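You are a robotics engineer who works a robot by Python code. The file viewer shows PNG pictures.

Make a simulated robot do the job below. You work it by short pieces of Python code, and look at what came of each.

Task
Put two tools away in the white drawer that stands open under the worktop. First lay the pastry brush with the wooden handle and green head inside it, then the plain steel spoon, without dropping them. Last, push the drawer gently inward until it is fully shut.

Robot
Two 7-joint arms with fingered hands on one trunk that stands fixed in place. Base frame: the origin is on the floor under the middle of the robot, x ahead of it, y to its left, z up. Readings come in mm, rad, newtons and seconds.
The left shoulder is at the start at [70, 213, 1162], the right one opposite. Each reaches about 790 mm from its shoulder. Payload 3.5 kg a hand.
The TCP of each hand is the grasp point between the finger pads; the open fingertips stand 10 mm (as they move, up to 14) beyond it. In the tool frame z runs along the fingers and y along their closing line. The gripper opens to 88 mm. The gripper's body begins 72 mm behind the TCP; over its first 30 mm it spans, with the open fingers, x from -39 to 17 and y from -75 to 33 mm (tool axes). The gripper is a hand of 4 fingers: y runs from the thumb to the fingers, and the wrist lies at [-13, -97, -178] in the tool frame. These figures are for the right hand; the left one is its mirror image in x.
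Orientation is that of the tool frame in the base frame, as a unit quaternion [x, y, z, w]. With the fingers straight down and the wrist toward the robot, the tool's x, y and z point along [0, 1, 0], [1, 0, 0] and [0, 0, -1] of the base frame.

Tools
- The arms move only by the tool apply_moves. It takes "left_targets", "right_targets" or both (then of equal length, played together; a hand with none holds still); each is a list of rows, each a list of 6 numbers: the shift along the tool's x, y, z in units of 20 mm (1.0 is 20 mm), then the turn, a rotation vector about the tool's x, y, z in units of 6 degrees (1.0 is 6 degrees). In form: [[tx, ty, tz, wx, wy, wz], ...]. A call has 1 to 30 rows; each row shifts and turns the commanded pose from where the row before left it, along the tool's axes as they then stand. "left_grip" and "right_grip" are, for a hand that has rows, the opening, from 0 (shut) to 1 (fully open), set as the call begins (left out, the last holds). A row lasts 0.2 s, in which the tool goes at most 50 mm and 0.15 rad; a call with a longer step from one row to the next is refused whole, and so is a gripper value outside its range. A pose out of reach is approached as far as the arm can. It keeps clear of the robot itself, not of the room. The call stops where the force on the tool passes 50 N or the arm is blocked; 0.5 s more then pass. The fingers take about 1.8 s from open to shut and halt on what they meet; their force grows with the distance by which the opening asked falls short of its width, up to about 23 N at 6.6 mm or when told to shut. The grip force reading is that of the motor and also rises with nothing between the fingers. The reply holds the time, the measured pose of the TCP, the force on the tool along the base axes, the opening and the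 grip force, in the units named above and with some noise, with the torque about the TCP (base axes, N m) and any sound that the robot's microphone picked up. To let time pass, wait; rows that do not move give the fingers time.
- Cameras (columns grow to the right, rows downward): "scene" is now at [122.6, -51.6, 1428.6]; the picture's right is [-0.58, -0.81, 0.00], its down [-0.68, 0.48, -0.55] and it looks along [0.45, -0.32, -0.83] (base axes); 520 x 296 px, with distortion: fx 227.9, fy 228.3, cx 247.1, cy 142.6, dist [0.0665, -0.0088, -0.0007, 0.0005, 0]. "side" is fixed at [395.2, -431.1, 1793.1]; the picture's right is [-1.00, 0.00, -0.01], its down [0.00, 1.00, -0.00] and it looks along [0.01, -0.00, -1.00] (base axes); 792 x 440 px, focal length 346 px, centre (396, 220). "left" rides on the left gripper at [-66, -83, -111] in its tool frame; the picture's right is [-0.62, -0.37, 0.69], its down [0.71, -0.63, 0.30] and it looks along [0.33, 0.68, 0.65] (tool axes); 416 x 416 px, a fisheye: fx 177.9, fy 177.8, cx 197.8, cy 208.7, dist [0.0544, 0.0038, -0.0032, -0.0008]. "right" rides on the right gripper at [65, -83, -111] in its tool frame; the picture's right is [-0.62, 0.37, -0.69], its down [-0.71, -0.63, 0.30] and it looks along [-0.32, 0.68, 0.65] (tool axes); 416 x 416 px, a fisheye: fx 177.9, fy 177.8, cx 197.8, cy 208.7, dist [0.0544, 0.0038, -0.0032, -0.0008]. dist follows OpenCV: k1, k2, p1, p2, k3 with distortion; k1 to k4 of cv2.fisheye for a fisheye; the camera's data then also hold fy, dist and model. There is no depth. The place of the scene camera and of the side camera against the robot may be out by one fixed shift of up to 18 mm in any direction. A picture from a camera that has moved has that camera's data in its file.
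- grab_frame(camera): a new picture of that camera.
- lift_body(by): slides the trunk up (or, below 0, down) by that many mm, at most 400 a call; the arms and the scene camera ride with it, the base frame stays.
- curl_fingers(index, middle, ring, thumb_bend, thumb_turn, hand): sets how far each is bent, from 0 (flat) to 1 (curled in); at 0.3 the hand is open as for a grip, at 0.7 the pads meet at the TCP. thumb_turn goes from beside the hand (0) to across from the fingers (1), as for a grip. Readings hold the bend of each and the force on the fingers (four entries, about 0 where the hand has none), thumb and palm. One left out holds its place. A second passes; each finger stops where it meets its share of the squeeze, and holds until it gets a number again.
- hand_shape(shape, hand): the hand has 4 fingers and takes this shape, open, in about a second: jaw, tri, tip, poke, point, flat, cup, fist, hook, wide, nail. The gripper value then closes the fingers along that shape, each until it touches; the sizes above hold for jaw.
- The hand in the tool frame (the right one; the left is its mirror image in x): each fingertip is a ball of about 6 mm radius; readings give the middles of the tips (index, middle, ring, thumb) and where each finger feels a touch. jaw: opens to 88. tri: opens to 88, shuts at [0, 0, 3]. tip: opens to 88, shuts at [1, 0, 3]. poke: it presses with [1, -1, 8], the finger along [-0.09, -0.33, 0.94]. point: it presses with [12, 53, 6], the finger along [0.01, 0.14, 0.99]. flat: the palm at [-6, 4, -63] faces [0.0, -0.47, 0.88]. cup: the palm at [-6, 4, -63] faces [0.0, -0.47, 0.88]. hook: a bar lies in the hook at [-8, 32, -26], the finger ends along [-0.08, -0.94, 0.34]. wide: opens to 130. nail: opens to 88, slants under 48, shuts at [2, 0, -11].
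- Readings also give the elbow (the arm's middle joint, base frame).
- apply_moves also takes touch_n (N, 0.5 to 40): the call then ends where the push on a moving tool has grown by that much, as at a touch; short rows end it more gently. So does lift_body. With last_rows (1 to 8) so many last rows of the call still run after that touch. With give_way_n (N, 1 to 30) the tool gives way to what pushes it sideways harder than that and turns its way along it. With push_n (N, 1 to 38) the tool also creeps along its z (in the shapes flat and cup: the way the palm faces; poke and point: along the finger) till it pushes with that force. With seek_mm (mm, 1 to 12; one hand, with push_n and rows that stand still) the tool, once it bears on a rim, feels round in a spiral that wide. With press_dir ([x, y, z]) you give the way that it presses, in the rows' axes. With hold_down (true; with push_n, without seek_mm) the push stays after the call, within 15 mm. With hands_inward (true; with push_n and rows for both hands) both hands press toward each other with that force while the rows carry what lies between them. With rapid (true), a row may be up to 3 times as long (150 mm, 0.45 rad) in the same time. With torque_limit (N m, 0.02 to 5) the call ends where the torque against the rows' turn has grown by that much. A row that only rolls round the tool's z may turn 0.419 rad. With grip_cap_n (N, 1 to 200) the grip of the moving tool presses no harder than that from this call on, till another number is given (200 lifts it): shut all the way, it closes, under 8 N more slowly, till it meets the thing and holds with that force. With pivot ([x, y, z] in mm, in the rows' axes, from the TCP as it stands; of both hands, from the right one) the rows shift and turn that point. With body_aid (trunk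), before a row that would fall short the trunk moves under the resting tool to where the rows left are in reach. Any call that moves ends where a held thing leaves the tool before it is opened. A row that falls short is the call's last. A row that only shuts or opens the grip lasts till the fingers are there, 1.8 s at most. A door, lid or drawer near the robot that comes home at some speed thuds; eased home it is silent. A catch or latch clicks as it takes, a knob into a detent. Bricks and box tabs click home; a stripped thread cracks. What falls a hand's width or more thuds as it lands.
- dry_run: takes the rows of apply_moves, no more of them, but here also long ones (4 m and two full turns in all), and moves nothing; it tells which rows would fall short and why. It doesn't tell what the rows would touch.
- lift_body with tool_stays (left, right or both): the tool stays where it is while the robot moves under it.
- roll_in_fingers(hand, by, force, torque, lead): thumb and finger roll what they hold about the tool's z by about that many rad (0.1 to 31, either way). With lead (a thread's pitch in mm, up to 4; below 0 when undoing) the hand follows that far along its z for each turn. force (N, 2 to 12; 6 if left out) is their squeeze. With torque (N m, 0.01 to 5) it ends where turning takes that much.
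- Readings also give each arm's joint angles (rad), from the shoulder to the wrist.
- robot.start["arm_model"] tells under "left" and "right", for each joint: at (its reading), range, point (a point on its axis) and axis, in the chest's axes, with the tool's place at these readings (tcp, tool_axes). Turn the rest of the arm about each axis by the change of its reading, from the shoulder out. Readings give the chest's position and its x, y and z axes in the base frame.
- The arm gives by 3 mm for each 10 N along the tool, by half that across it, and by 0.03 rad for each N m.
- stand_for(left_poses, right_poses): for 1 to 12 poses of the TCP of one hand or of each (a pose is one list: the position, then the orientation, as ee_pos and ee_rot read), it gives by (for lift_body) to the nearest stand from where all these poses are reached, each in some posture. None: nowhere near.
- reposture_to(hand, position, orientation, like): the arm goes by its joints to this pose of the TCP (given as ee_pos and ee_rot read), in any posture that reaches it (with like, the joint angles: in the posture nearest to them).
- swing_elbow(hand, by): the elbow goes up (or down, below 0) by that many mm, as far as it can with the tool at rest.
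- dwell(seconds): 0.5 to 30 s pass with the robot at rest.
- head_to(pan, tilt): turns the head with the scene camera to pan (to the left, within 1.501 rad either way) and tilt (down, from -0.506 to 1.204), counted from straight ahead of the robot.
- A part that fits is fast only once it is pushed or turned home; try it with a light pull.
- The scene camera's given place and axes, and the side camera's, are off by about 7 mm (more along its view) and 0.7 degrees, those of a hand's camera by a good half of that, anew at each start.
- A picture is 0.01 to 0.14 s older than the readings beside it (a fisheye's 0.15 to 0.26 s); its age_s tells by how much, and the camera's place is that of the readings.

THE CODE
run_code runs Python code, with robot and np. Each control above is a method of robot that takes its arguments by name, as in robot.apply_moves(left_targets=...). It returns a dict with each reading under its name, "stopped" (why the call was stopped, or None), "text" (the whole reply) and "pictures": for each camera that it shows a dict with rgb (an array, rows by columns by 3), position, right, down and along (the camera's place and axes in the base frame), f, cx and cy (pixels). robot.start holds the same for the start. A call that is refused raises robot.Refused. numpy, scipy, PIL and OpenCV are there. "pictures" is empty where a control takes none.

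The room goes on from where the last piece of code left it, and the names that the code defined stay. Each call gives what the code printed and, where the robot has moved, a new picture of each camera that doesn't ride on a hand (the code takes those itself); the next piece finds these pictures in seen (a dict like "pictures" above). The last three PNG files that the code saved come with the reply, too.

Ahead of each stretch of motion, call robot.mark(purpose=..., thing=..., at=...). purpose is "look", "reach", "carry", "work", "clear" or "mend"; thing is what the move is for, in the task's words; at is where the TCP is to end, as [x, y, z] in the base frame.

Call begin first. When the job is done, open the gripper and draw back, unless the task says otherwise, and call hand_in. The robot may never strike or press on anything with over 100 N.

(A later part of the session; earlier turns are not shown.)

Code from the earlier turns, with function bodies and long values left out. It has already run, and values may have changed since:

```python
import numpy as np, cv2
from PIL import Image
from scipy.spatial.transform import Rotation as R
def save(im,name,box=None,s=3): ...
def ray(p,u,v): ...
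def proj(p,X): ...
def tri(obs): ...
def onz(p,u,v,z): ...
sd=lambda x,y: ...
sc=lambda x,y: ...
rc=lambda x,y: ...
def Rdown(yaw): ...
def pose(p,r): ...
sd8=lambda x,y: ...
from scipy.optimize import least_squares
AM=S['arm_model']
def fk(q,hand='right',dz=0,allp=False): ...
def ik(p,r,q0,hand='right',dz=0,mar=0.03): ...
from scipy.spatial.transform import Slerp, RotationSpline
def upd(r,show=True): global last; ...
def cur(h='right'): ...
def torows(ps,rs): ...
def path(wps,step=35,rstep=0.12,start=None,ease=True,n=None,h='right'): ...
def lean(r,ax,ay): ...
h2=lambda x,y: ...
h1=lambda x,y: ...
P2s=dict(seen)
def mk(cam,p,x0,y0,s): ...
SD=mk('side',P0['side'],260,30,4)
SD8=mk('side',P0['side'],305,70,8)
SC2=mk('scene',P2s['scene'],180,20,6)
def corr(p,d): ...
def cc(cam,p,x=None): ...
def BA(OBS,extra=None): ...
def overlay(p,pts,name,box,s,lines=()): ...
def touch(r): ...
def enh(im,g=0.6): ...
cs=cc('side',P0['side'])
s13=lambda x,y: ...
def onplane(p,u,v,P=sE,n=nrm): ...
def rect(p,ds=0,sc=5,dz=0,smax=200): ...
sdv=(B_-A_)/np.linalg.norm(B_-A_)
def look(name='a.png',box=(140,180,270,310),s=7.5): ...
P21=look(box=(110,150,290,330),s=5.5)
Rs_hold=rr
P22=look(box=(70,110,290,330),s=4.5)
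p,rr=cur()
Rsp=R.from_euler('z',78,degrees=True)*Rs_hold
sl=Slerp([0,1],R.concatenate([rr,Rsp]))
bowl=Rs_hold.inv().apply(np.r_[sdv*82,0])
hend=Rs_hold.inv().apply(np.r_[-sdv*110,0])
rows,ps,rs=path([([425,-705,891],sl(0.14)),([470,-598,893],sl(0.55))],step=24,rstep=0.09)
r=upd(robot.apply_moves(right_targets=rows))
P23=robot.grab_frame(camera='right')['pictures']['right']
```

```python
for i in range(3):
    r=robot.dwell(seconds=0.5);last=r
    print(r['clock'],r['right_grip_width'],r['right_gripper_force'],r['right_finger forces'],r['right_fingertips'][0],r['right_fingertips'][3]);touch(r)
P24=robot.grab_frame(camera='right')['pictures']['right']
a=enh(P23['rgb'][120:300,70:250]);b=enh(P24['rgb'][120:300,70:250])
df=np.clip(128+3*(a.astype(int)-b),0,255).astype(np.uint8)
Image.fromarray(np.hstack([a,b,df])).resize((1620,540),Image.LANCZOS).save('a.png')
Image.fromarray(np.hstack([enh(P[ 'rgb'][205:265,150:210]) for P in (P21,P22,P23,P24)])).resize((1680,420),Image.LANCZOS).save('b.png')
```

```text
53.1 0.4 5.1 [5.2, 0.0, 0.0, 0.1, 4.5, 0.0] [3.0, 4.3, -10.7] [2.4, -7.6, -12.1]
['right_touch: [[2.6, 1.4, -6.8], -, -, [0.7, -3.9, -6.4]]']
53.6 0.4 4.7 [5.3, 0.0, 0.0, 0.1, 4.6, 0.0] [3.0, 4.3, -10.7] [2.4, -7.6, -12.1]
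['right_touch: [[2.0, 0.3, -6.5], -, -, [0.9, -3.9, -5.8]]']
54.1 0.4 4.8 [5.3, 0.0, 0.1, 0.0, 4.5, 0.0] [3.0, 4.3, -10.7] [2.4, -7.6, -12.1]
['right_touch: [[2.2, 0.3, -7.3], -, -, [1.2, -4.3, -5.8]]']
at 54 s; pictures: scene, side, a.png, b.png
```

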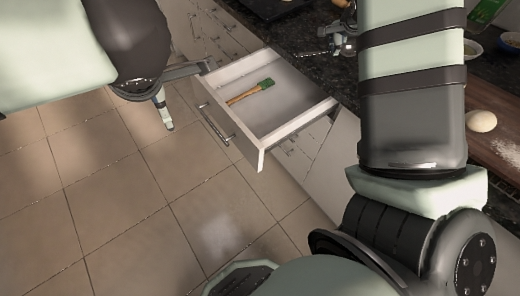

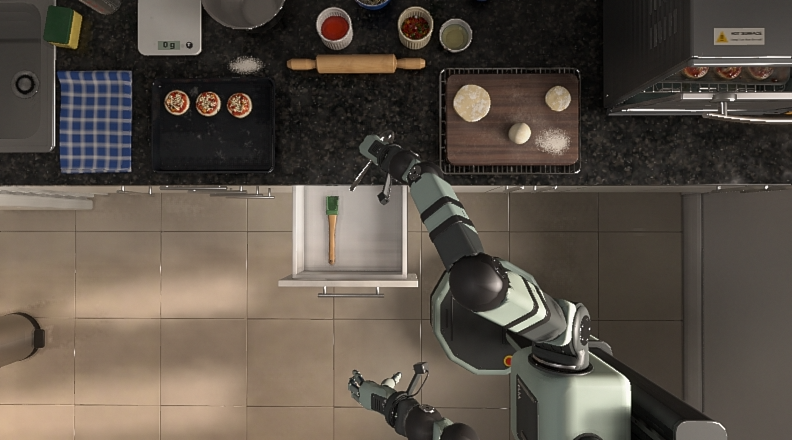

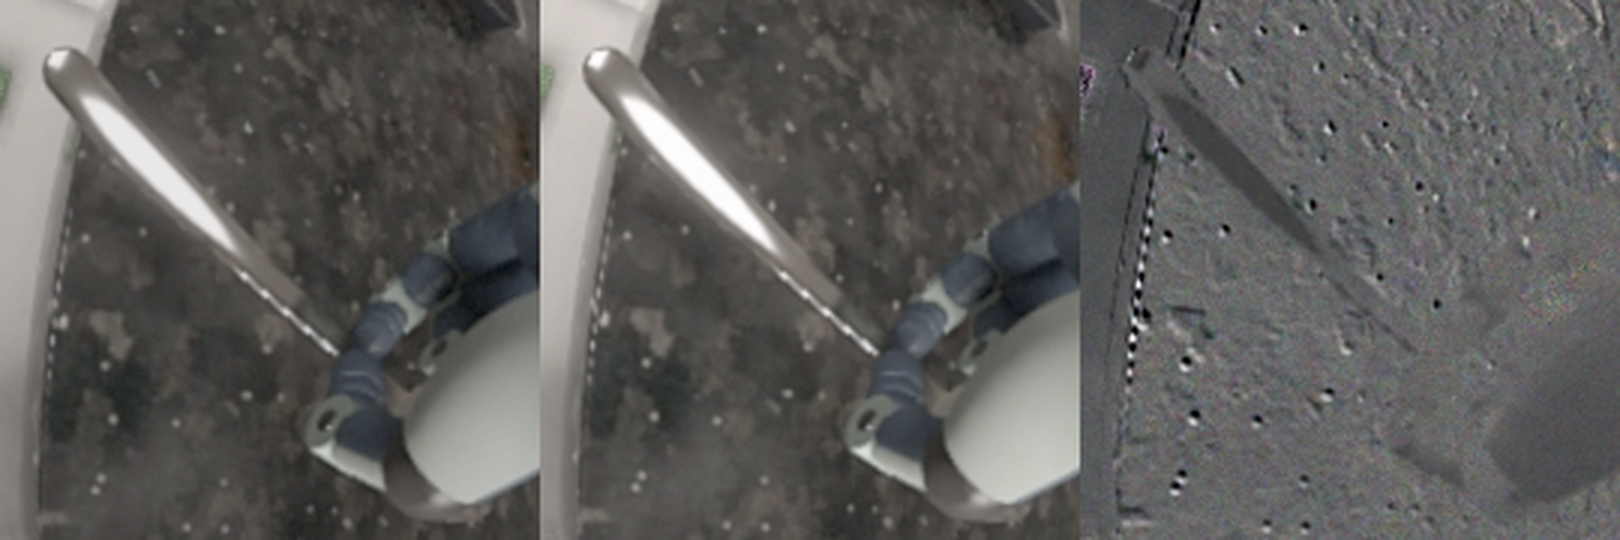

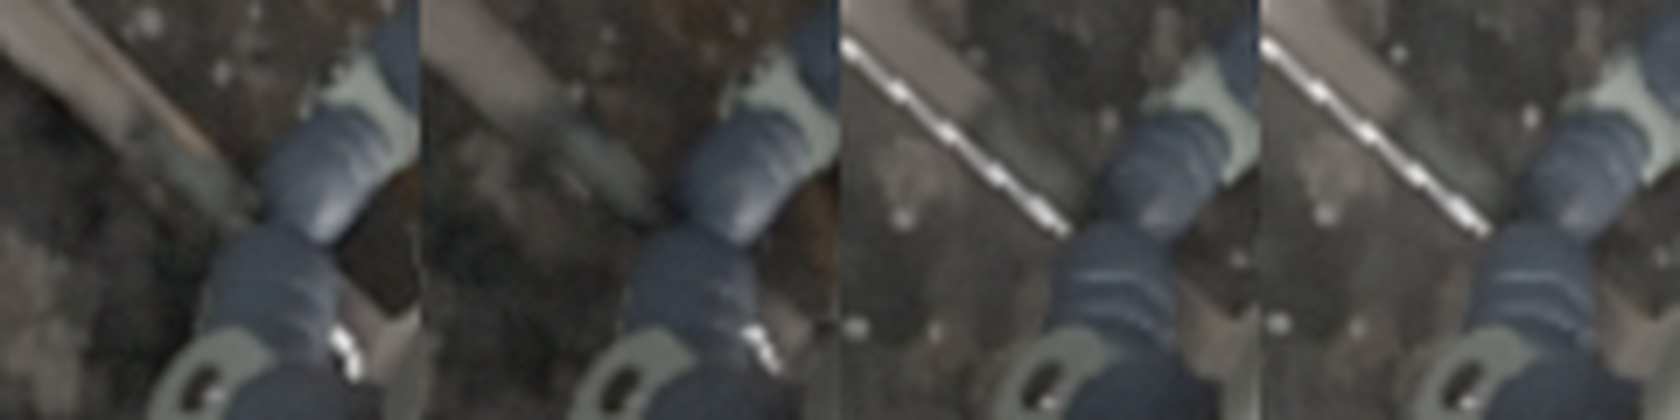

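```python
robot.mark(purpose='carry',thing='steel spoon',at=[530,-418,735])
rows,ps,rs=path([([500,-520,893],sl(0.8)),([526,-437,884],sl(1.0)),([530,-418,845],Rsp),([530,-418,747],Rsp)],step=24,rstep=0.09)
print([tuple((a+b.apply(bowl)).round()) for a,b in zip(ps,rs)][4:12])
print(len(rows),robot.dry_run(right_targets=rows)['text'])
r=upd(robot.apply_moves(right_targets=rows));touch(r)
P25=robot.grab_frame(camera='right')['pictures']['right']
save(P25['rgb'],'a.png',None,2.4)
```

```text
[(np.float64(462.0), np.float64(-616.0), np.float64(893.0)), (np.float64(476.0), np.float64(-597.0), np.float64(893.0)), (np.float64(490.0), np.float64(-577.0), np.float64(892.0)), (np.float64(504.0), np.float64(-557.0), np.float64(891.0)), (np.float64(516.0), np.float64(-536.0), np.float64(888.0)), (np.float64(524.0), np.float64(-515.0), np.float64(882.0)), (np.float64(527.0), np.float64(-504.0), np.float64(862.0)), (np.float64(527.0), np.float64(-500.0), np.float64(840.0))]
16 every row is in reach
right fingertips at the last pose, as now bent (base frame): [[534.0, -414.0, 757.0], [528.0, -422.0, 794.0], [526.0, -435.0, 801.0], [522.0, -415.0, 758.0]]
t 57.6 stop None pos [529.2, -417.9, 745.9] F [-0.6, 0.3, 0.0] T [-0.02, -0.01, 0.01] w 0.4 gf 5.4
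  tips [[3.0, 4.3, -10.7], [-6.6, -2.1, -47.4], [-21.3, -3.3, -54.7], [2.4, -7.6, -12.1]] ff [5.5, 0.1, 0.1, 0.0, 4.3, 0.0] q [2.021, 0.197, -0.602, 1.667, -0.579, 0.288, -0.255] el [337.2, -288.7, 1165.4]
['right_touch: [[2.3, 1.0, -7.2], -, -, [0.9, -3.5, -5.1]]']
at 58 s; pictures: scene, side, a.png
```

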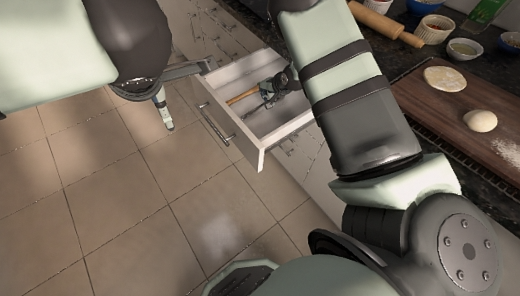

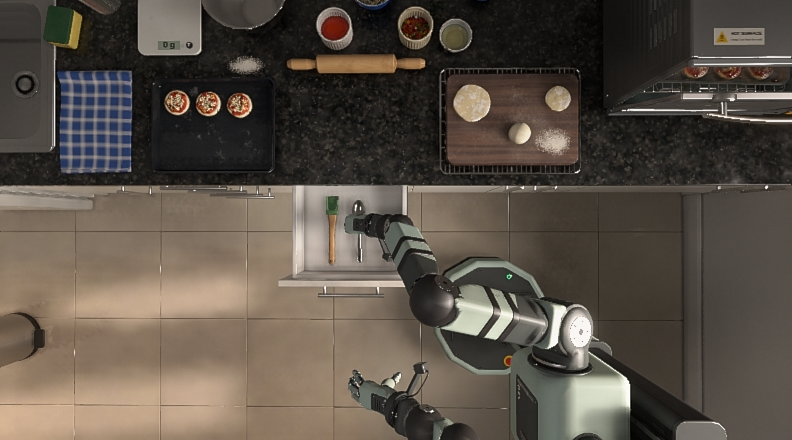

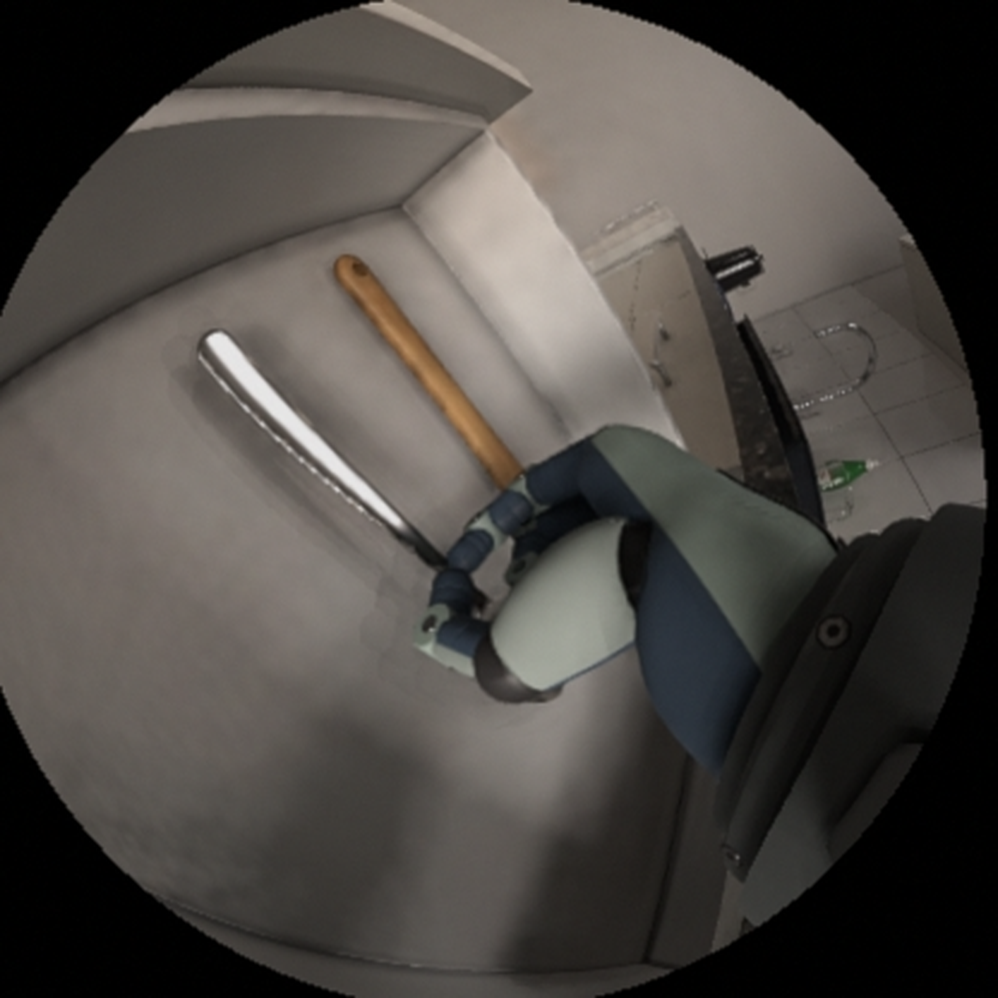

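```python
p,rr=cur()
ps=[p+[0,0,-z] for z in (0,3,6,8,9.5,11,12.5,14,15.5)]
r=upd(robot.apply_moves(right_targets=torows(ps,[rr]*len(ps)),touch_n=1.5));touch(r)
P26=robot.grab_frame(camera='right')['pictures']['right']
save(P26['rgb'],'a.png',None,2.4)
```

```text
t 59.5 stop stopped in row 7 (right hand): the force on the tool changed by as much as was asked; the commanded pose now lies on the row's line, as far along as the tool got pos [530.4, -418.1, 736.2] F [-0.2, -0.7, -0.7] T [-0.02, 0.0, 0.01] w 0.6 gf 4.8
  tips [[3.0, 4.3, -10.7], [-6.6, -2.1, -47.4], [-21.3, -3.3, -54.7], [2.4, -7.6, -12.1]] ff [5.9, 0.1, 0.0, 0.0, 4.6, 0.0] q [1.991, 0.208, -0.59, 1.639, -0.571, 0.293, -0.248] el [341.5, -289.6, 1157.6]
['right_touch: [[1.6, 1.2, -7.6], -, -, [0.5, -3.3, -5.4]]']
at 59 s; pictures: scene, side, a.png
```

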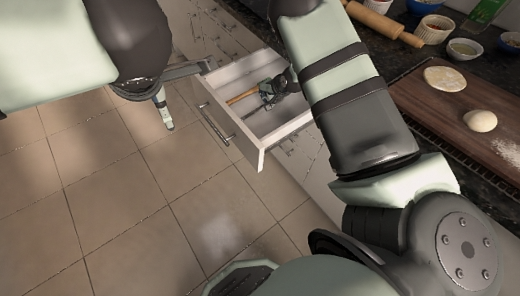

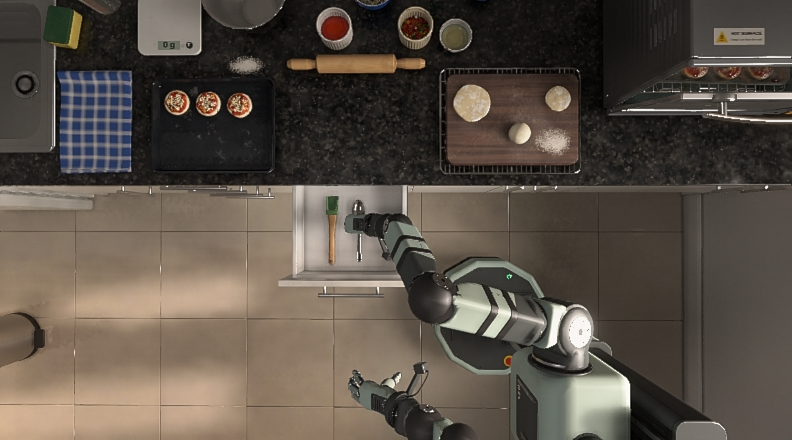

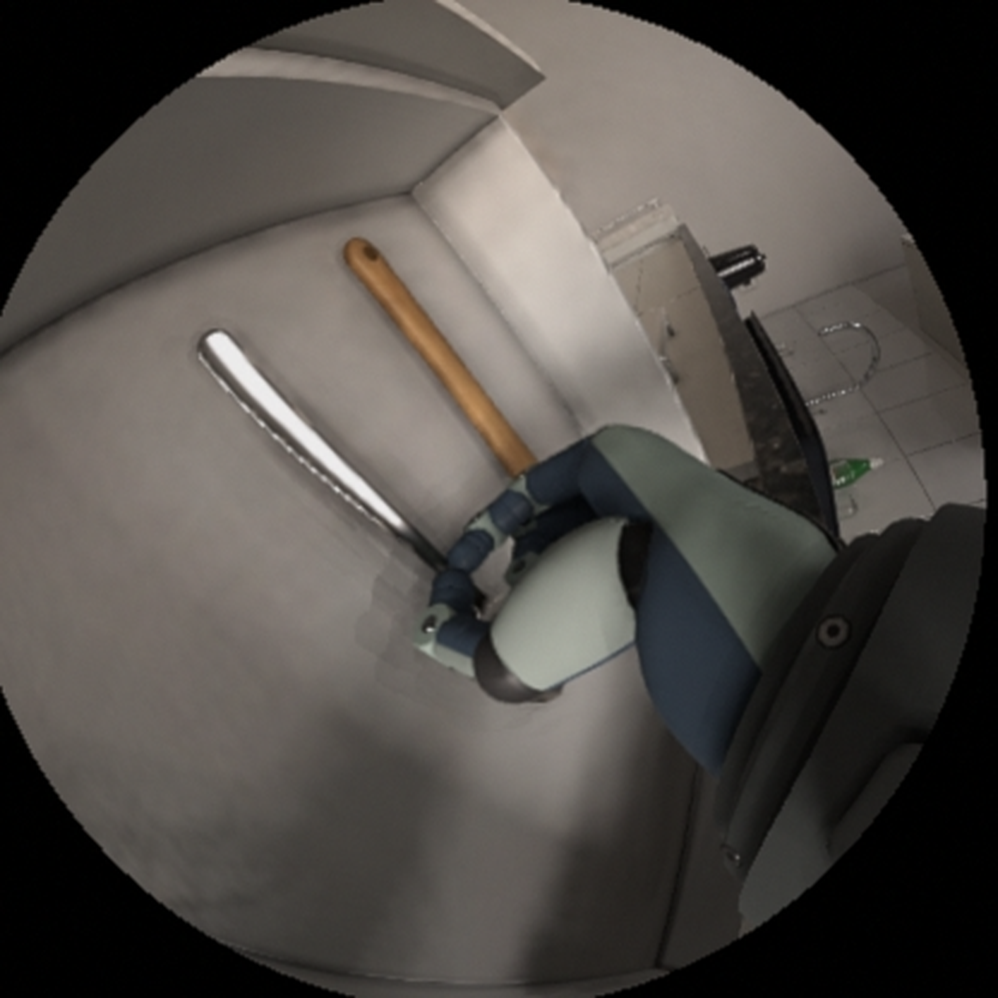

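```python
print('neighbour handle',onz(cs,*SD(50,668)[2:],759),'edge',onz(cs,*SD8(500,912)[2:],860))
cs2=cc('scene',P2s['scene'])
for z in (825,):
    print('neighbour front top',onz(cs2,*SC2(975,513)[2:],z),onz(cs2,*SC2(500,132)[2:],z))
qn=np.array(last['right_joint angles'])
_,_,lp=fk(np.array(last['left_joint angles']),'left',dz=-100,allp=True)
pl,rl=cur('left')
LP=[(pl+rl.apply(v),rad) for v,rad in [([0,-50,0],10),([0,50,0],12),([20,50,0],12),([0,-40,-50],20),([10,-20,-85],45),([-66,-83,-111],25),([13,-97,-178],45)]]
def segd(a,b,c):
    t=np.clip((c-a)@(b-a)/((b-a)@(b-a)),0,1);return np.linalg.norm(a+t*(b-a)-c)
def clear(q):
    P,O,pp=fk(q,dz=-100,allp=True)
    segs=[(pp[1],pp[3],55),(pp[3],pp[4],48),(pp[4],pp[6],45),(pp[6],P+O@[-10,-10,-70],45),(P+O@[65,-83,-111],P+O@[65,-83,-112],25)]
    return min(segd(a,b,c)-r1-r2 for a,b,r1 in segs for c,r2 in LP)
rg=np.array(AM['right']['range'])
for name,tip,cp,opts in [('side',[-30,10,-40],[570,-201,759],[(0,0,-5),(0,0,-15),(10,0,-15)]),
   ('point',[12,53,6],[590,-245,797],[(-20,10,-15),(-30,15,-15),(-45,15,-10),(-45,25,-10),(-60,20,0),(-20,20,-25),(0,10,-30)]),
   ('point low',[12,53,6],[420,-245,770],[(-20,10,-15),(-30,15,-15),(-45,25,-10),(-60,20,0)]),
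   ('flat',[0,92,-14],[590,-245,797],[(-30,0,0),(-45,0,0),(-60,0,0)]),
   ('jawback',[-9,58,-8],[560,-201,759],[(-90,0,0),(-90,10,0)])]:
    for yaw,ax,ay in opts:
        r_=lean(Rdown(yaw),ax,ay);out=[];q=qn
        for dy in (25,-150,-298):
            q,e,er=ik(np.array(cp)+[0,dy,0]-r_.apply(tip),r_,q,dz=-100)
            out.append((round(e,1),round(float(np.min(np.minimum(q-rg[:,0],rg[:,1]-q))),2),round(clear(q))))
        print(name,yaw,ax,ay,'z',r_.apply([0,0,1]).round(2),[tuple(map(float,o)) for o in out])
```

```text
neighbour handle [ 789.2 -501.5  759. ] edge [ 493.6 -529.1  860. ]
neighbour front top [ 335.2 -529.3  825. ] [ 708.9 -530.6  825. ]
side 0 0 -5 z [ 0.   -0.09 -1.  ] [(0.0, 0.06, -44.0), (0.0, 0.43, 18.0), (0.0, 0.77, 108.0)]
side 0 0 -15 z [ 0.   -0.26 -0.97] [(0.0, 0.03, -43.0), (0.0, 0.38, 1.0), (0.0, 0.7, 89.0)]
side 10 0 -15 z [ 0.04 -0.25 -0.97] [(0.0, 0.03, -43.0), (0.0, 0.4, 7.0), (0.0, 0.74, 100.0)]
point -20 10 -15 z [-0.25 -0.18 -0.95] [(0.0, 0.03, -46.0), (0.0, 0.37, 40.0), (0.0, 0.71, 107.0)]
point -30 15 -15 z [-0.35 -0.09 -0.93] [(0.0, 0.03, -43.0), (0.0, 0.35, 29.0), (0.0, 0.67, 94.0)]
point -45 15 -10 z [-0.3   0.06 -0.95] [(0.0, 0.03, -43.0), (0.0, 0.34, 25.0), (0.0, 0.67, 90.0)]
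point -45 25 -10 z [-0.42  0.18 -0.89] [(0.0, 0.16, -28.0), (0.0, 0.45, 47.0), (0.0, 0.76, 113.0)]
point -60 20 0 z [-0.17  0.3  -0.94] [(0.0, 0.17, -33.0), (0.0, 0.47, 58.0), (0.0, 0.78, 115.0)]
point -20 20 -25 z [-0.45 -0.28 -0.85] [(0.0, 0.03, -51.0), (0.0, 0.33, 16.0), (0.0, 0.64, 81.0)]
point 0 10 -30 z [-0.17 -0.5  -0.85] [(0.0, 0.03, -43.0), (0.0, 0.38, 34.0), (0.0, 0.7, 110.0)]
point low -20 10 -15 z [-0.25 -0.18 -0.95] [(0.0, 0.03, 0.0), (0.0, 0.2, 92.0), (0.0, 0.54, 175.0)]
point low -30 15 -15 z [-0.35 -0.09 -0.93] [(0.0, 0.03, -9.0), (0.0, 0.28, 67.0), (0.0, 0.6, 154.0)]
point low -45 25 -10 z [-0.42  0.18 -0.89] [(0.0, 0.03, -43.0), (0.0, 0.39, 69.0), (0.0, 0.7, 132.0)]
point low -60 20 0 z [-0.17  0.3  -0.94] [(0.0, 0.03, -22.0), (0.0, 0.33, 79.0), (0.0, 0.64, 149.0)]
flat -30 0 0 z [ 0.  0. -1.] [(0.0, 0.03, -36.0), (0.0, 0.42, 42.0), (0.0, 0.75, 125.0)]
flat -45 0 0 z [ 0.  0. -1.] [(0.0, 0.03, -47.0), (0.0, 0.38, 6.0), (0.0, 0.68, 106.0)]
flat -60 0 0 z [ 0.  0. -1.] [(0.0, 0.03, -51.0), (0.0, 0.36, -17.0), (0.0, 0.64, 86.0)]
jawback -90 0 0 z [ 0.  0. -1.] [(6.9, 0.03, -27.0), (0.0, 0.2, -9.0), (0.0, 0.39, 69.0)]
jawback -90 10 0 z [-0.    0.17 -0.98] [(0.0, 0.03, -57.0), (0.0, 0.37, -18.0), (0.0, 0.62, 56.0)]
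at 59 s; pictures: none, as the robot has not moved
```

```python
def ik2(p,r,q0,dz=-100,useclear=True):
    lo=rg[:,0]+0.02;hi=rg[:,1]-0.02
    def f(q):
        P,O=fk(q,'right',dz);m=np.minimum(q-rg[:,0],rg[:,1]-q)
        return np.r_[P-p,200*(R.from_matrix(O)*r.inv()).as_rotvec(),3*np.maximum(0,0.5-m),(0.02*max(0,60-clear(q)) if useclear else 0)]
    s=least_squares(f,np.clip(q0,lo+.01,hi-.01),bounds=(lo,hi),max_nfev=40)
    return s.x,np.linalg.norm(s.fun[:3])
for name,tip,cp,opts in [('side',[-30,10,-40],[560,-201,759],[(0,0,-5),(0,-15,-10),(15,-10,-10)]),
   ('ringtip',[-29,20,0],[560,-201,759],[(0,-15,-10),(0,-30,-10)]),
   ('poke',[1,-1,8],[560,-245,795],[(0,-30,-40),(-30,-40,-30),(-45,-45,-15)]),
   ('point',[12,53,6],[560,-245,795],[(-30,-20,-25),(-45,-25,-15),(-60,-25,0)]),
   ('flat',[0,92,-14],[580,-245,797],[(-30,0,0),(-45,0,0),(-45,-15,-10)]),
   ('flat',[0,92,-14],[430,-245,797],[(-45,0,0),(-60,0,0)])]:
    for yaw,ax,ay in opts:
        r_=lean(Rdown(yaw),ax,ay);out=[];q=qn
        for dy in (-290,20):
            q,e=ik2(np.array(cp)+[0,dy,0]-r_.apply(tip),r_,q)
            out.append((round(e,1),round(float(np.min(np.minimum(q-rg[:,0],rg[:,1]-q))),2),round(clear(q))))
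        print(name,yaw,ax,ay,'z',r_.apply([0,0,1]).round(2),[tuple(map(float,o)) for o in out],q.round(2),fk(q,dz=-100,allp=True)[2][3].round())
```

```text
side 0 0 -5 z [ 0.   -0.09 -1.  ] [(0.0, 0.73, 98.0), (0.0, 0.72, 34.0)] [ 1.79  0.39  0.8   1.7   0.75  0.52 -0.36] [ 348. -307. 1103.]
side 0 -15 -10 z [ 0.26 -0.17 -0.95] [(0.0, 0.8, 113.0), (0.0, 0.75, 41.0)] [ 1.71  0.37  0.78  1.76  0.72  0.91 -0.35] [ 352. -301. 1081.]
side 15 -10 -10 z [ 0.21 -0.12 -0.97] [(0.0, 0.66, 140.0), (0.0, 0.69, 60.0)] [ 1.88  0.37  0.5   1.83  0.27  0.71 -0.67] [ 344. -307. 1121.]
ringtip 0 -15 -10 z [ 0.26 -0.17 -0.95] [(0.0, 0.8, 120.0), (0.1, 0.46, 17.0)] [ 1.63  0.52  1.09  1.89  1.01  1.   -0.36] [ 339. -336. 1064.]
ringtip 0 -30 -10 z [ 0.5  -0.17 -0.85] [(0.0, 0.55, 167.0), (0.0, 0.55, 122.0)] [ 1.53  0.61  0.8   1.96 -0.31  1.35 -1.39] [ 322. -365. 1031.]
poke 0 -30 -40 z [ 0.46 -0.61 -0.64] [(0.0, 0.86, 143.0), (0.0, 0.37, 99.0)] [ 1.53  0.67  0.94  1.96 -0.22  1.64 -1.85] [ 315. -377. 1034.]
poke -30 -40 -30 z [ 0.3  -0.7  -0.64] [(0.0, 0.6, 60.0), (6.5, 0.02, -17.0)] [ 1.81 -0.38  0.27  1.56  1.45  0.33  0.76] [ 339.  -95. 1100.]
poke -45 -45 -15 z [ 0.33 -0.66 -0.68] [(0.0, 0.44, 57.0), (11.2, 0.02, -19.0)] [ 1.81 -0.38  0.27  1.51  1.45  0.23  0.99] [ 340.  -96. 1099.]
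point -30 -20 -25 z [ 0.08 -0.52 -0.85] [(0.0, 0.56, 60.0), (0.0, 0.11, -29.0)] [ 1.97 -0.25  0.48  1.78  1.35  0.22  0.73] [ 340. -128. 1148.]
point -45 -25 -15 z [ 0.12 -0.47 -0.87] [(0.0, 0.6, 60.0), (0.0, 0.04, -28.0)] [ 1.9  -0.31  0.48  1.63  1.43  0.1   0.94] [ 340. -110. 1126.]
point -60 -25 0 z [ 0.21 -0.37 -0.91] [(0.0, 0.61, 60.0), (0.0, 0.04, -25.0)] [ 1.87 -0.33  0.48  1.53  1.43  0.01  1.2 ] [ 340. -105. 1118.]
flat -30 0 0 z [ 0.  0. -1.] [(0.0, 0.62, 93.0), (0.0, 0.09, -32.0)] [ 2.31 -0.32  0.12  2.01  0.36  0.17  0.85] [ 296. -118. 1228.]
flat -45 0 0 z [ 0.  0. -1.] [(0.0, 0.5, 63.0), (0.0, 0.29, -46.0)] [ 2.16 -0.11  0.48  1.81  0.89  0.01  0.91] [ 327. -168. 1202.]
flat -45 -15 -10 z [ 0.06 -0.3  -0.95] [(0.0, 0.58, 60.0), (0.0, 0.13, -30.0)] [ 1.93 -0.27  0.51  1.62  1.26  0.06  0.92] [ 341. -120. 1137.]
flat -45 0 0 z [ 0.  0. -1.] [(0.0, 0.29, 75.0), (0.0, 0.12, 2.0)] [ 2.14 -0.07  0.78  2.39  1.25  0.18  1.47] [ 327. -173. 1203.]
flat -60 0 0 z [ 0.  0. -1.] [(0.0, 0.32, 101.0), (0.0, 0.17, -11.0)] [ 2.1  -0.08  0.83  2.18  1.3  -0.04  1.52] [ 332. -168. 1192.]
at 59 s; pictures: none, as the robot has not moved
```

```python
Rpush=lean(Rdown(0),-10,-12)
cpt=np.array([-30,12,-40.])
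tcp_c=np.array([552,-201,759.])-Rpush.apply(cpt)
print(tcp_c)
p,rr=cur()
sl=Slerp([0,1],R.concatenate([rr,Rpush]))
pre=tcp_c+[0,20,0]
rowsA,psA,rsA=path([(p+[0,2,55],rr),([536,-345,856],sl(0.35)),([542,-235,862],sl(0.8)),([pre[0],-172,815],Rpush),(pre+[0,0,35],Rpush),(pre,Rpush)],step=36)
rowsA=[[0]*6]*3+rowsA
pl,rl=cur('left')
nL=11
rowsL,_,_=path([(pl+[-40,150,0],rl)],h='left',n=nL)
rowsL=[[0]*6]*3+rowsL+[[0]*6]*(len(rowsA)-3-nL)
for a,b in zip(psA,rsA): print(a.round(),'cam',(a+b.apply([65,-83,-111])).round(),'ring',(a+b.apply([-31,15,-22])).round(),'palm',(a+b.apply([-39,0,-72])).round())
print(len(rowsA),robot.dry_run(right_targets=rowsA,left_targets=rowsL)['text'])
rowsB=torows([pre,pre+[0,-160,0],pre+[0,-320,0]],[Rpush]*3)
print(robot.dry_run(right_targets=rowsA+rowsB,left_targets=rowsL+[[0]*6]*2)['text'])
print('without left:',robot.dry_run(right_targets=rowsA+rowsB)['text'])
```

```text
[ 547.62171963 -180.14606355  712.20316255]
[ 530. -418.  736.] cam [ 450. -343.  842.] ring [ 544. -448.  760.] palm [ 529. -452.  811.]
[ 530. -418.  748.] cam [ 450. -343.  854.] ring [ 544. -448.  772.] palm [ 529. -452.  823.]
[ 530. -417.  774.] cam [ 450. -342.  880.] ring [ 544. -447.  798.] palm [ 529. -451.  848.]
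[ 531. -411.  807.] cam [ 450. -335.  913.] ring [ 545. -441.  831.] palm [ 529. -444.  882.]
[ 533. -389.  833.] cam [ 449. -312.  936.] ring [ 546. -418.  858.] palm [ 530. -421.  908.]
[ 535. -360.  852.] cam [ 449. -282.  951.] ring [ 548. -389.  878.] palm [ 531. -391.  927.]
[ 537. -327.  858.] cam [ 448. -246.  953.] ring [ 550. -355.  885.] palm [ 531. -356.  934.]
[ 539. -292.  860.] cam [ 447. -211.  951.] ring [ 551. -320.  888.] palm [ 531. -320.  937.]
[ 541. -258.  862.] cam [ 446. -175.  949.] ring [ 552. -285.  890.] palm [ 531. -284.  939.]
[ 543. -224.  860.] cam [ 446. -140.  944.] ring [ 554. -250.  890.] palm [ 532. -249.  937.]
[ 546. -194.  843.] cam [ 447. -110.  924.] ring [ 556. -220.  873.] palm [ 533. -218.  921.]
[ 548. -173.  817.] cam [448. -88. 896.] ring [ 558. -198.  847.] palm [ 534. -196.  895.]
[ 548. -164.  784.] cam [448. -79. 863.] ring [ 558. -189.  814.] palm [ 535. -187.  861.]
[ 548. -160.  750.] cam [448. -75. 829.] ring [ 558. -186.  780.] palm [ 535. -183.  827.]
[ 548. -160.  724.] cam [448. -75. 803.] ring [ 558. -186.  754.] palm [ 535. -183.  802.]
[ 548. -160.  712.] cam [448. -75. 791.] ring [ 558. -186.  742.] palm [ 535. -183.  790.]
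18 every row is in reach
left fingertips at the last pose, as now bent (base frame): [[465.0, 66.0, 999.0], [466.0, 80.0, 998.0], [466.0, 94.0, 1001.0], [366.0, 71.0, 1000.0]]
right fingertips at the last pose, as now bent (base frame): [[550.0, -155.0, 723.0], [537.0, -157.0, 760.0], [534.0, -170.0, 768.0], [538.0, -156.0, 722.0]]
every row is in reach
left fingertips at the last pose, as now bent (base frame): [[465.0, 66.0, 999.0], [466.0, 80.0, 998.0], [466.0, 94.0, 1001.0], [366.0, 71.0, 1000.0]]
right fingertips at the last pose, as now bent (base frame): [[549.0, -475.0, 723.0], [537.0, -477.0, 759.0], [534.0, -489.0, 768.0], [537.0, -476.0, 722.0]]
without left: every row is in reach
right fingertips at the last pose, as now bent (base frame): [[549.0, -475.0, 723.0], [537.0, -477.0, 759.0], [534.0, -489.0, 768.0], [537.0, -476.0, 722.0]]
at 59 s; pictures: scene, side
```

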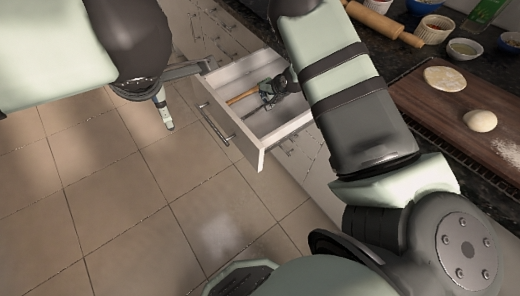

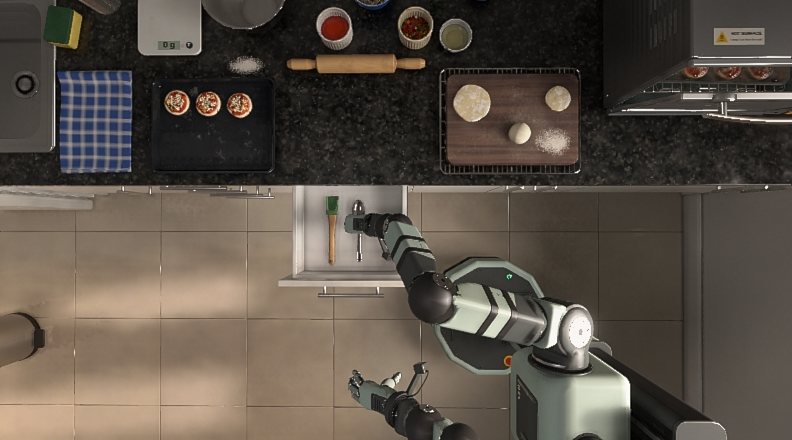

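```python
p,rr=cur()
robot.mark(purpose='clear',thing='steel spoon',at=[float(p[0]),float(p[1]),float(p[2]+45)])
ps=[p+[0,0,z] for z in (0,0,0,0,5,18,33,45)]
r=upd(robot.apply_moves(right_targets=torows(ps,[rr]*len(ps)),right_grip=0.27));touch(r)
P27=robot.grab_frame(camera='right')['pictures']['right']
save(P27['rgb'],'a.png',None,2)
if max(r['right_finger forces'])<0.6 and r['right_grip_width']>18:
    p,rr=cur()
    sl=Slerp([0,1],R.concatenate([rr,Rpush]))
    rowsA,psA,rsA=path([([532,-398,828],sl(0.1)),([536,-340,857],sl(0.35)),([542,-235,862],sl(0.8)),([pre[0],-172,815],Rpush),(pre+[0,0,35],Rpush),(pre,Rpush)],step=34)
    pl,rl=cur('left');nL=8
    rowsL,_,_=path([(pl+[-40,150,0],rl)],h='left',n=nL)
    rowsL=rowsL+[[0]*6]*(len(rowsA)-nL)
    robot.mark(purpose='reach',thing='white drawer',at=[float(x) for x in pre])
    r=upd(robot.apply_moves(right_targets=rowsA,left_targets=rowsL));touch(r)
    P28=robot.grab_frame(camera='right')['pictures']['right']
    save(P28['rgb'],'b.png',None,2)
```

```text
t 62.9 stop None pos [530.4, -418.1, 781.6] F [1.3, 0.3, 0.2] T [-0.02, 0.02, 0.0] w 23.3 gf 0.0
  tips [[1.5, 18.0, -11.7], [-6.3, -3.1, -40.1], [-20.8, -6.0, -47.2], [1.8, -18.7, -11.0]] ff [0.0, 0.1, 0.0, 0.0, 0.1, 0.0] q [2.117, 0.173, -0.639, 1.702, -0.593, 0.222, -0.255] el [328.2, -279.8, 1193.3]
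[]
t 67.1 stop None pos [548.4, -160.9, 711.7] F [-0.2, -1.6, -0.1] T [0.02, -0.02, 0.0] w 23.3 gf 0.0
  tips [[1.5, 18.0, -11.7], [-6.3, -3.1, -40.1], [-20.8, -6.0, -47.2], [1.8, -18.7, -11.0]] ff [0.1, 0.1, 0.1, 0.1, 0.0, 0.1] q [1.958, -0.159, 0.23, 1.803, 0.539, 0.613, 0.236] el [348.7, -160.8, 1148.7]
[]
at 67 s; pictures: scene, side, a.png, b.png
```

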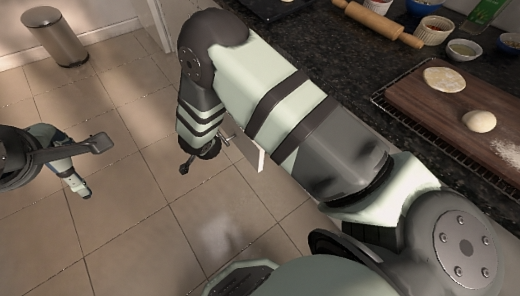

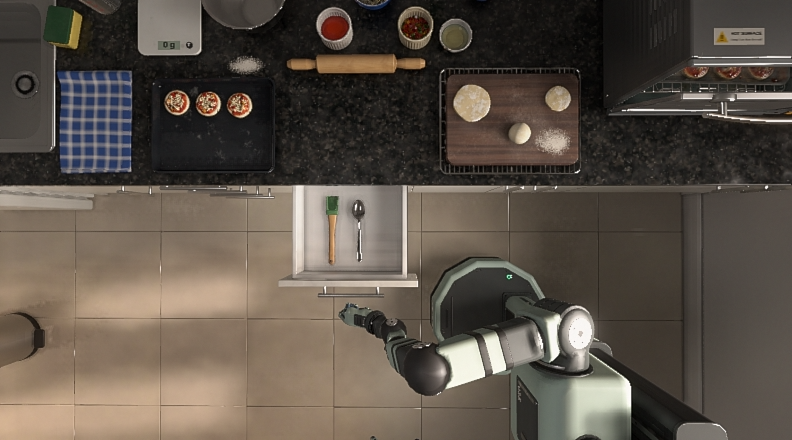

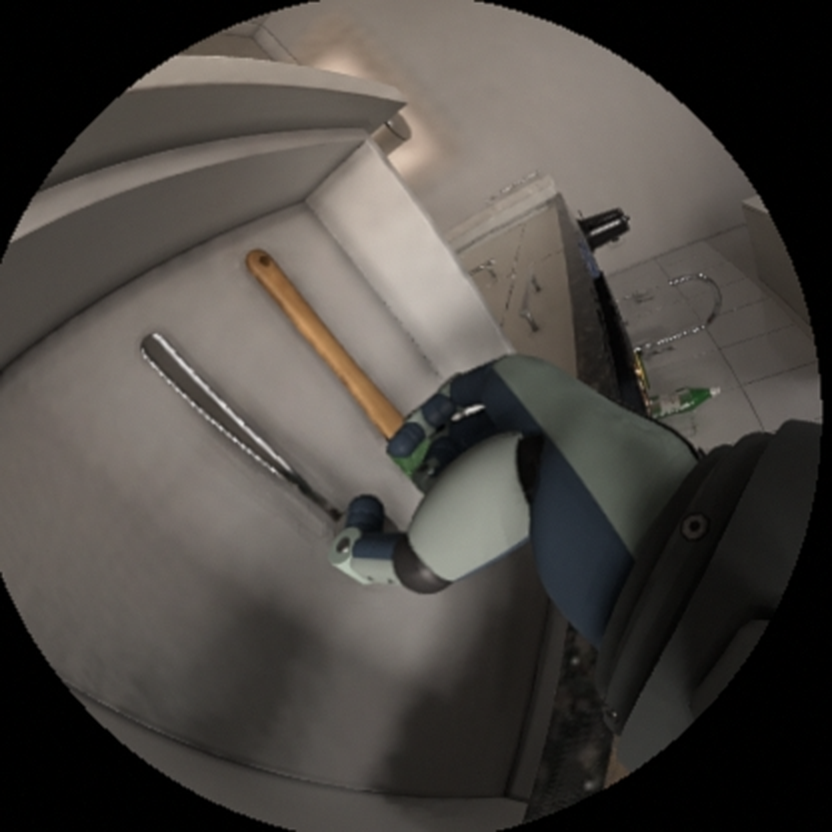

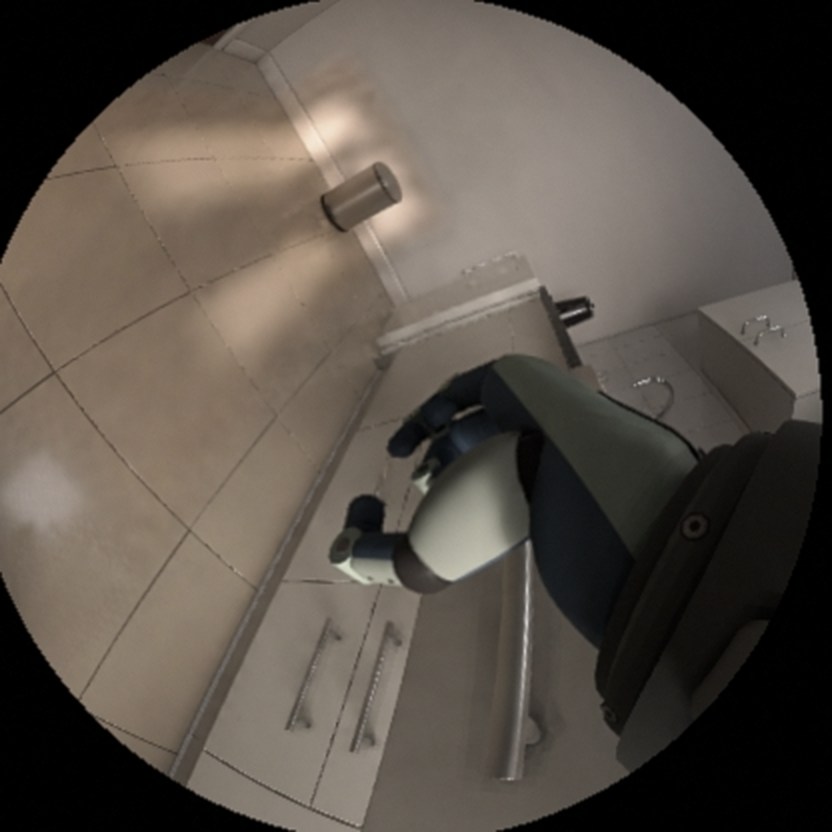

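```python
c28=cc('right',P28)
overlay(c28,np.array([[454,-206.5,759],[651,-207.5,759]]),'b.png',np.array([150,150,350,416]),3,[([454,-206.5,759],[651,-207.5,759])])
p,rr=cur()
robot.mark(purpose='work',thing='white drawer',at=[548,-472,712])
steps=[5,7,7,7,9,12,15]+[17]*10+[15,12,9,7,5]
ys=np.r_[0,np.cumsum(steps)];print(ys[-1],len(steps))
ps=[p+[0,-y,0] for y in ys]
r=upd(robot.apply_moves(right_targets=torows(ps,[rr]*len(ps))));touch(r)
P29=robot.grab_frame(camera='right')['pictures']['right']
save(P29['rgb'],'a.png',None,2)
```

```text
280 22
t 72.0 stop None pos [549.2, -439.2, 711.9] F [-0.7, 3.3, -0.2] T [-0.09, 0.03, 0.03] w 23.3 gf 0.1
  tips [[1.5, 18.0, -11.7], [-6.3, -3.1, -40.1], [-20.8, -7.0, -46.7], [1.8, -18.7, -11.0]] ff [0.0, 0.0, 2.5, 0.1, 0.0, 0.1] q [1.92, 0.346, -0.422, 1.602, -0.442, 0.539, -0.468] el [339.8, -323.2, 1131.9]
['right_touch: [-, -, [-31.1, 20.2, -39.4], -]']
at 72 s; pictures: scene, side, b.png, a.png
```

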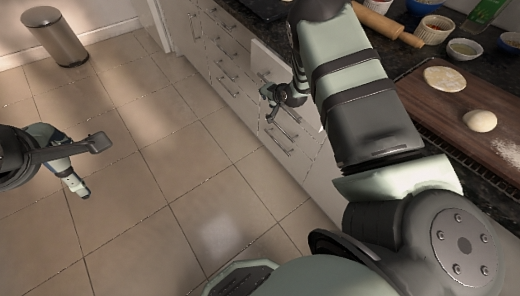

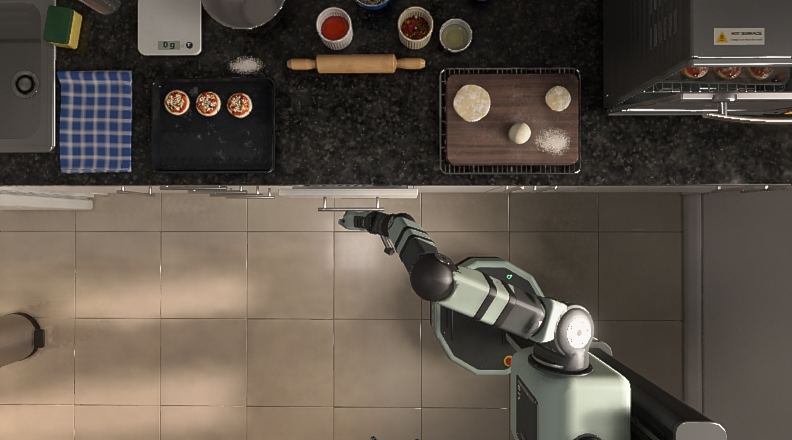

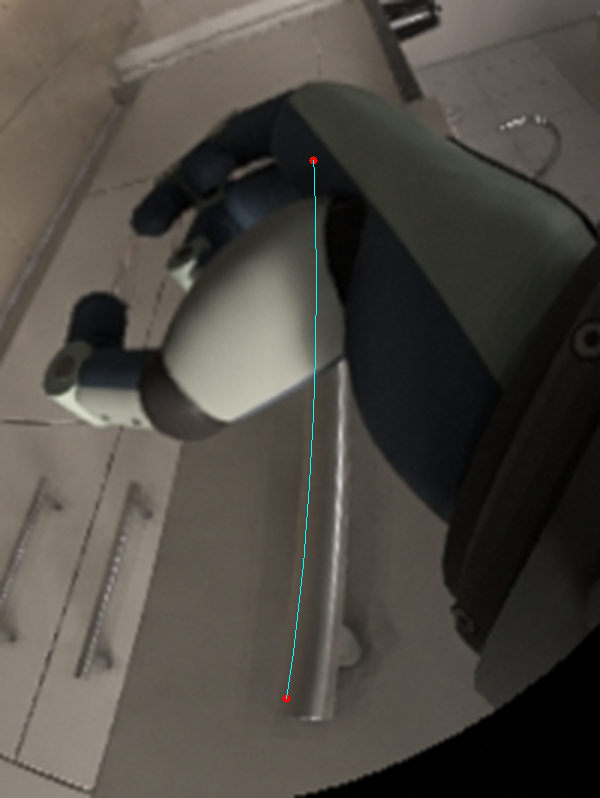

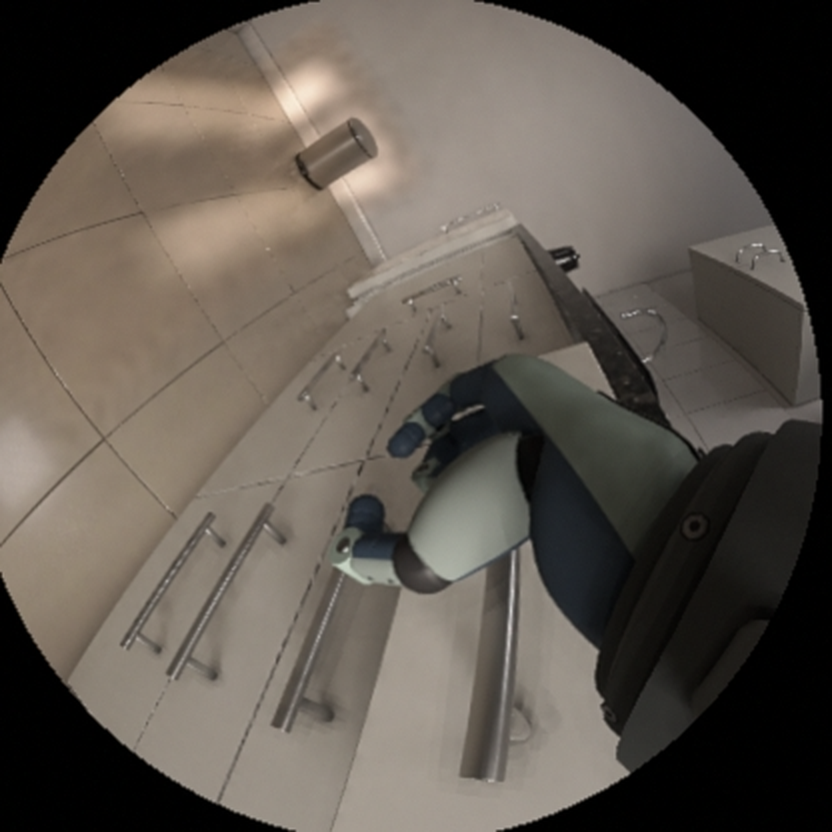

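```python
p,rr=cur()
steps=[4,5,5,4,4,3,3]+[2]*12
ys=np.r_[0,np.cumsum(steps)]
r=upd(robot.apply_moves(right_targets=torows([p+[0,-y,0] for y in ys],[rr]*len(ys)),touch_n=7));touch(r)
print([l for l in r['text'].split('\n') if not l.startswith(('left','right','chest','head','trunk'))])
P30=robot.grab_frame(camera='right')['pictures']['right']
save(P30['rgb'],'a.png',None,2.4)
```

```text
t 76.8 stop None pos [547.9, -492.4, 711.9] F [0.6, -0.1, -0.6] T [-0.01, 0.0, 0.02] w 23.3 gf 0.2
  tips [[1.5, 18.0, -11.7], [-6.3, -3.1, -40.1], [-22.0, -6.8, -45.6], [1.8, -18.7, -11.0]] ff [0.1, 0.0, 0.9, 0.0, 0.0, 0.0] q [1.873, 0.447, -0.487, 1.443, -0.539, 0.44, -0.494] el [326.2, -355.6, 1115.8]
['right_touch: [-, -, [-32.6, 21.5, -37.5], -]']
['clock: 76.8']
at 77 s; pictures: scene, side, a.png
```

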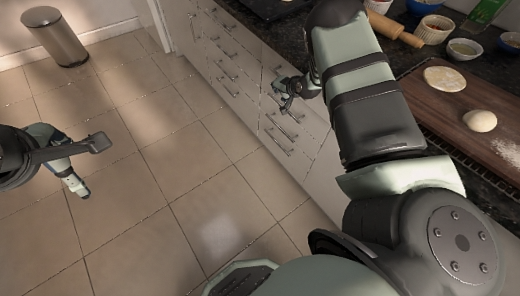

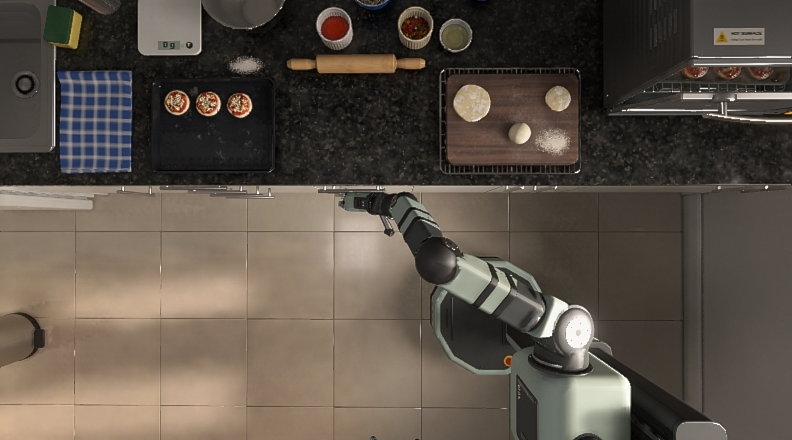

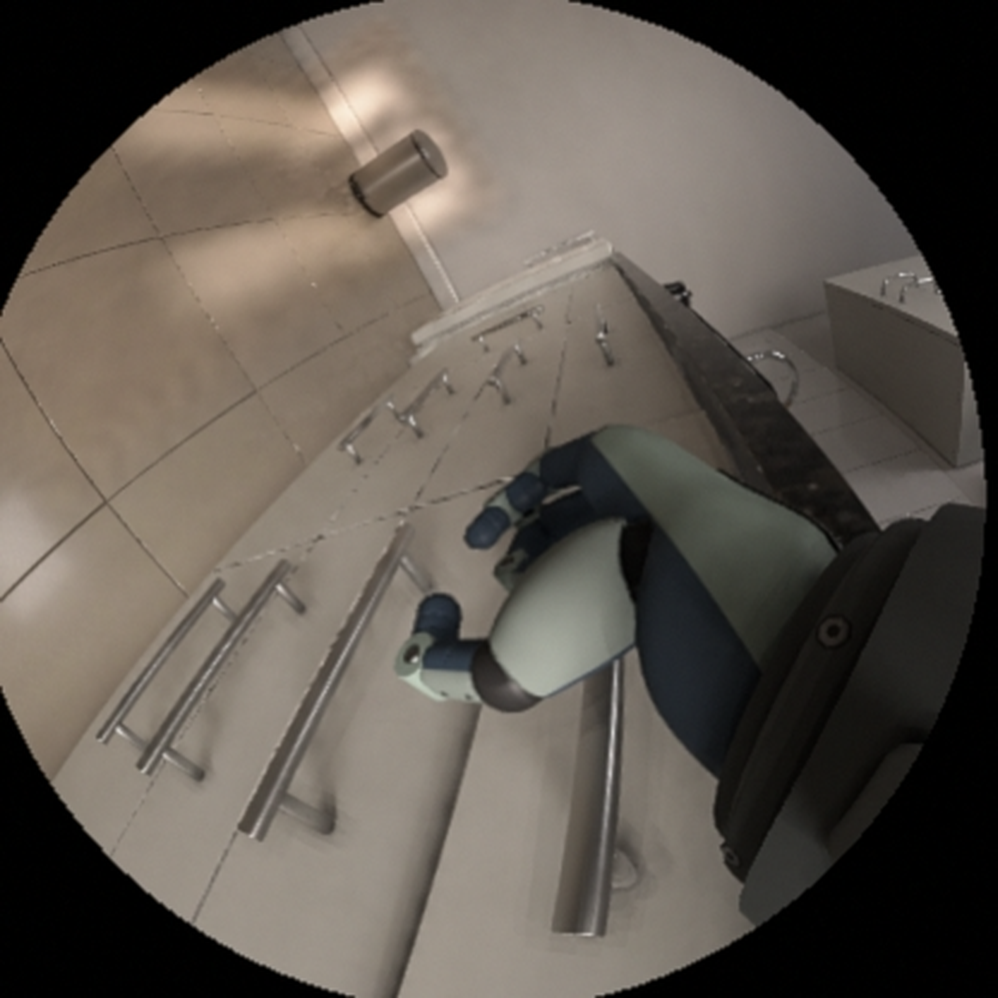

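```python
p,rr=cur()
robot.mark(purpose='work',thing='white drawer',at=[548,-503,712])
steps=[2]*10
ys=np.r_[0,np.cumsum(steps)]
r=upd(robot.apply_moves(right_targets=torows([p+[0,-y,0] for y in ys],[rr]*len(ys)),touch_n=7));touch(r)
print([l for l in r['text'].split('\n') if not l.startswith(('left','right','chest','head','trunk'))])
P31=robot.grab_frame(camera='right')['pictures']['right']
save(P31['rgb'],'a.png',None,2.4)
```

```text
t 79.2 stop stopped in row 9 (right hand): the force on the tool changed by as much as was asked; the commanded pose now lies on the row's line, as far along as the tool got pos [549.8, -503.9, 712.2] F [-1.5, 2.7, -0.6] T [-0.12, -0.02, 0.03] w 23.3 gf 0.0
  tips [[1.5, 18.0, -11.7], [-6.3, -3.1, -40.1], [-22.0, -6.8, -45.6], [1.8, -18.7, -11.0]] ff [0.1, 0.0, 3.3, 0.1, 0.0, 0.1] q [1.857, 0.468, -0.496, 1.4, -0.557, 0.419, -0.497] el [321.9, -359.7, 1113.0]
['right_touch: [-, -, [-31.8, 20.9, -38.2], -]', 'heard: click']
['clock: 79.2', 'heard: click', "stopped in row 9 (right hand): the force on the tool changed by as much as was asked; the commanded pose now lies on the row's line, as far along as the tool got"]
at 79 s; pictures: scene, side, a.png
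```

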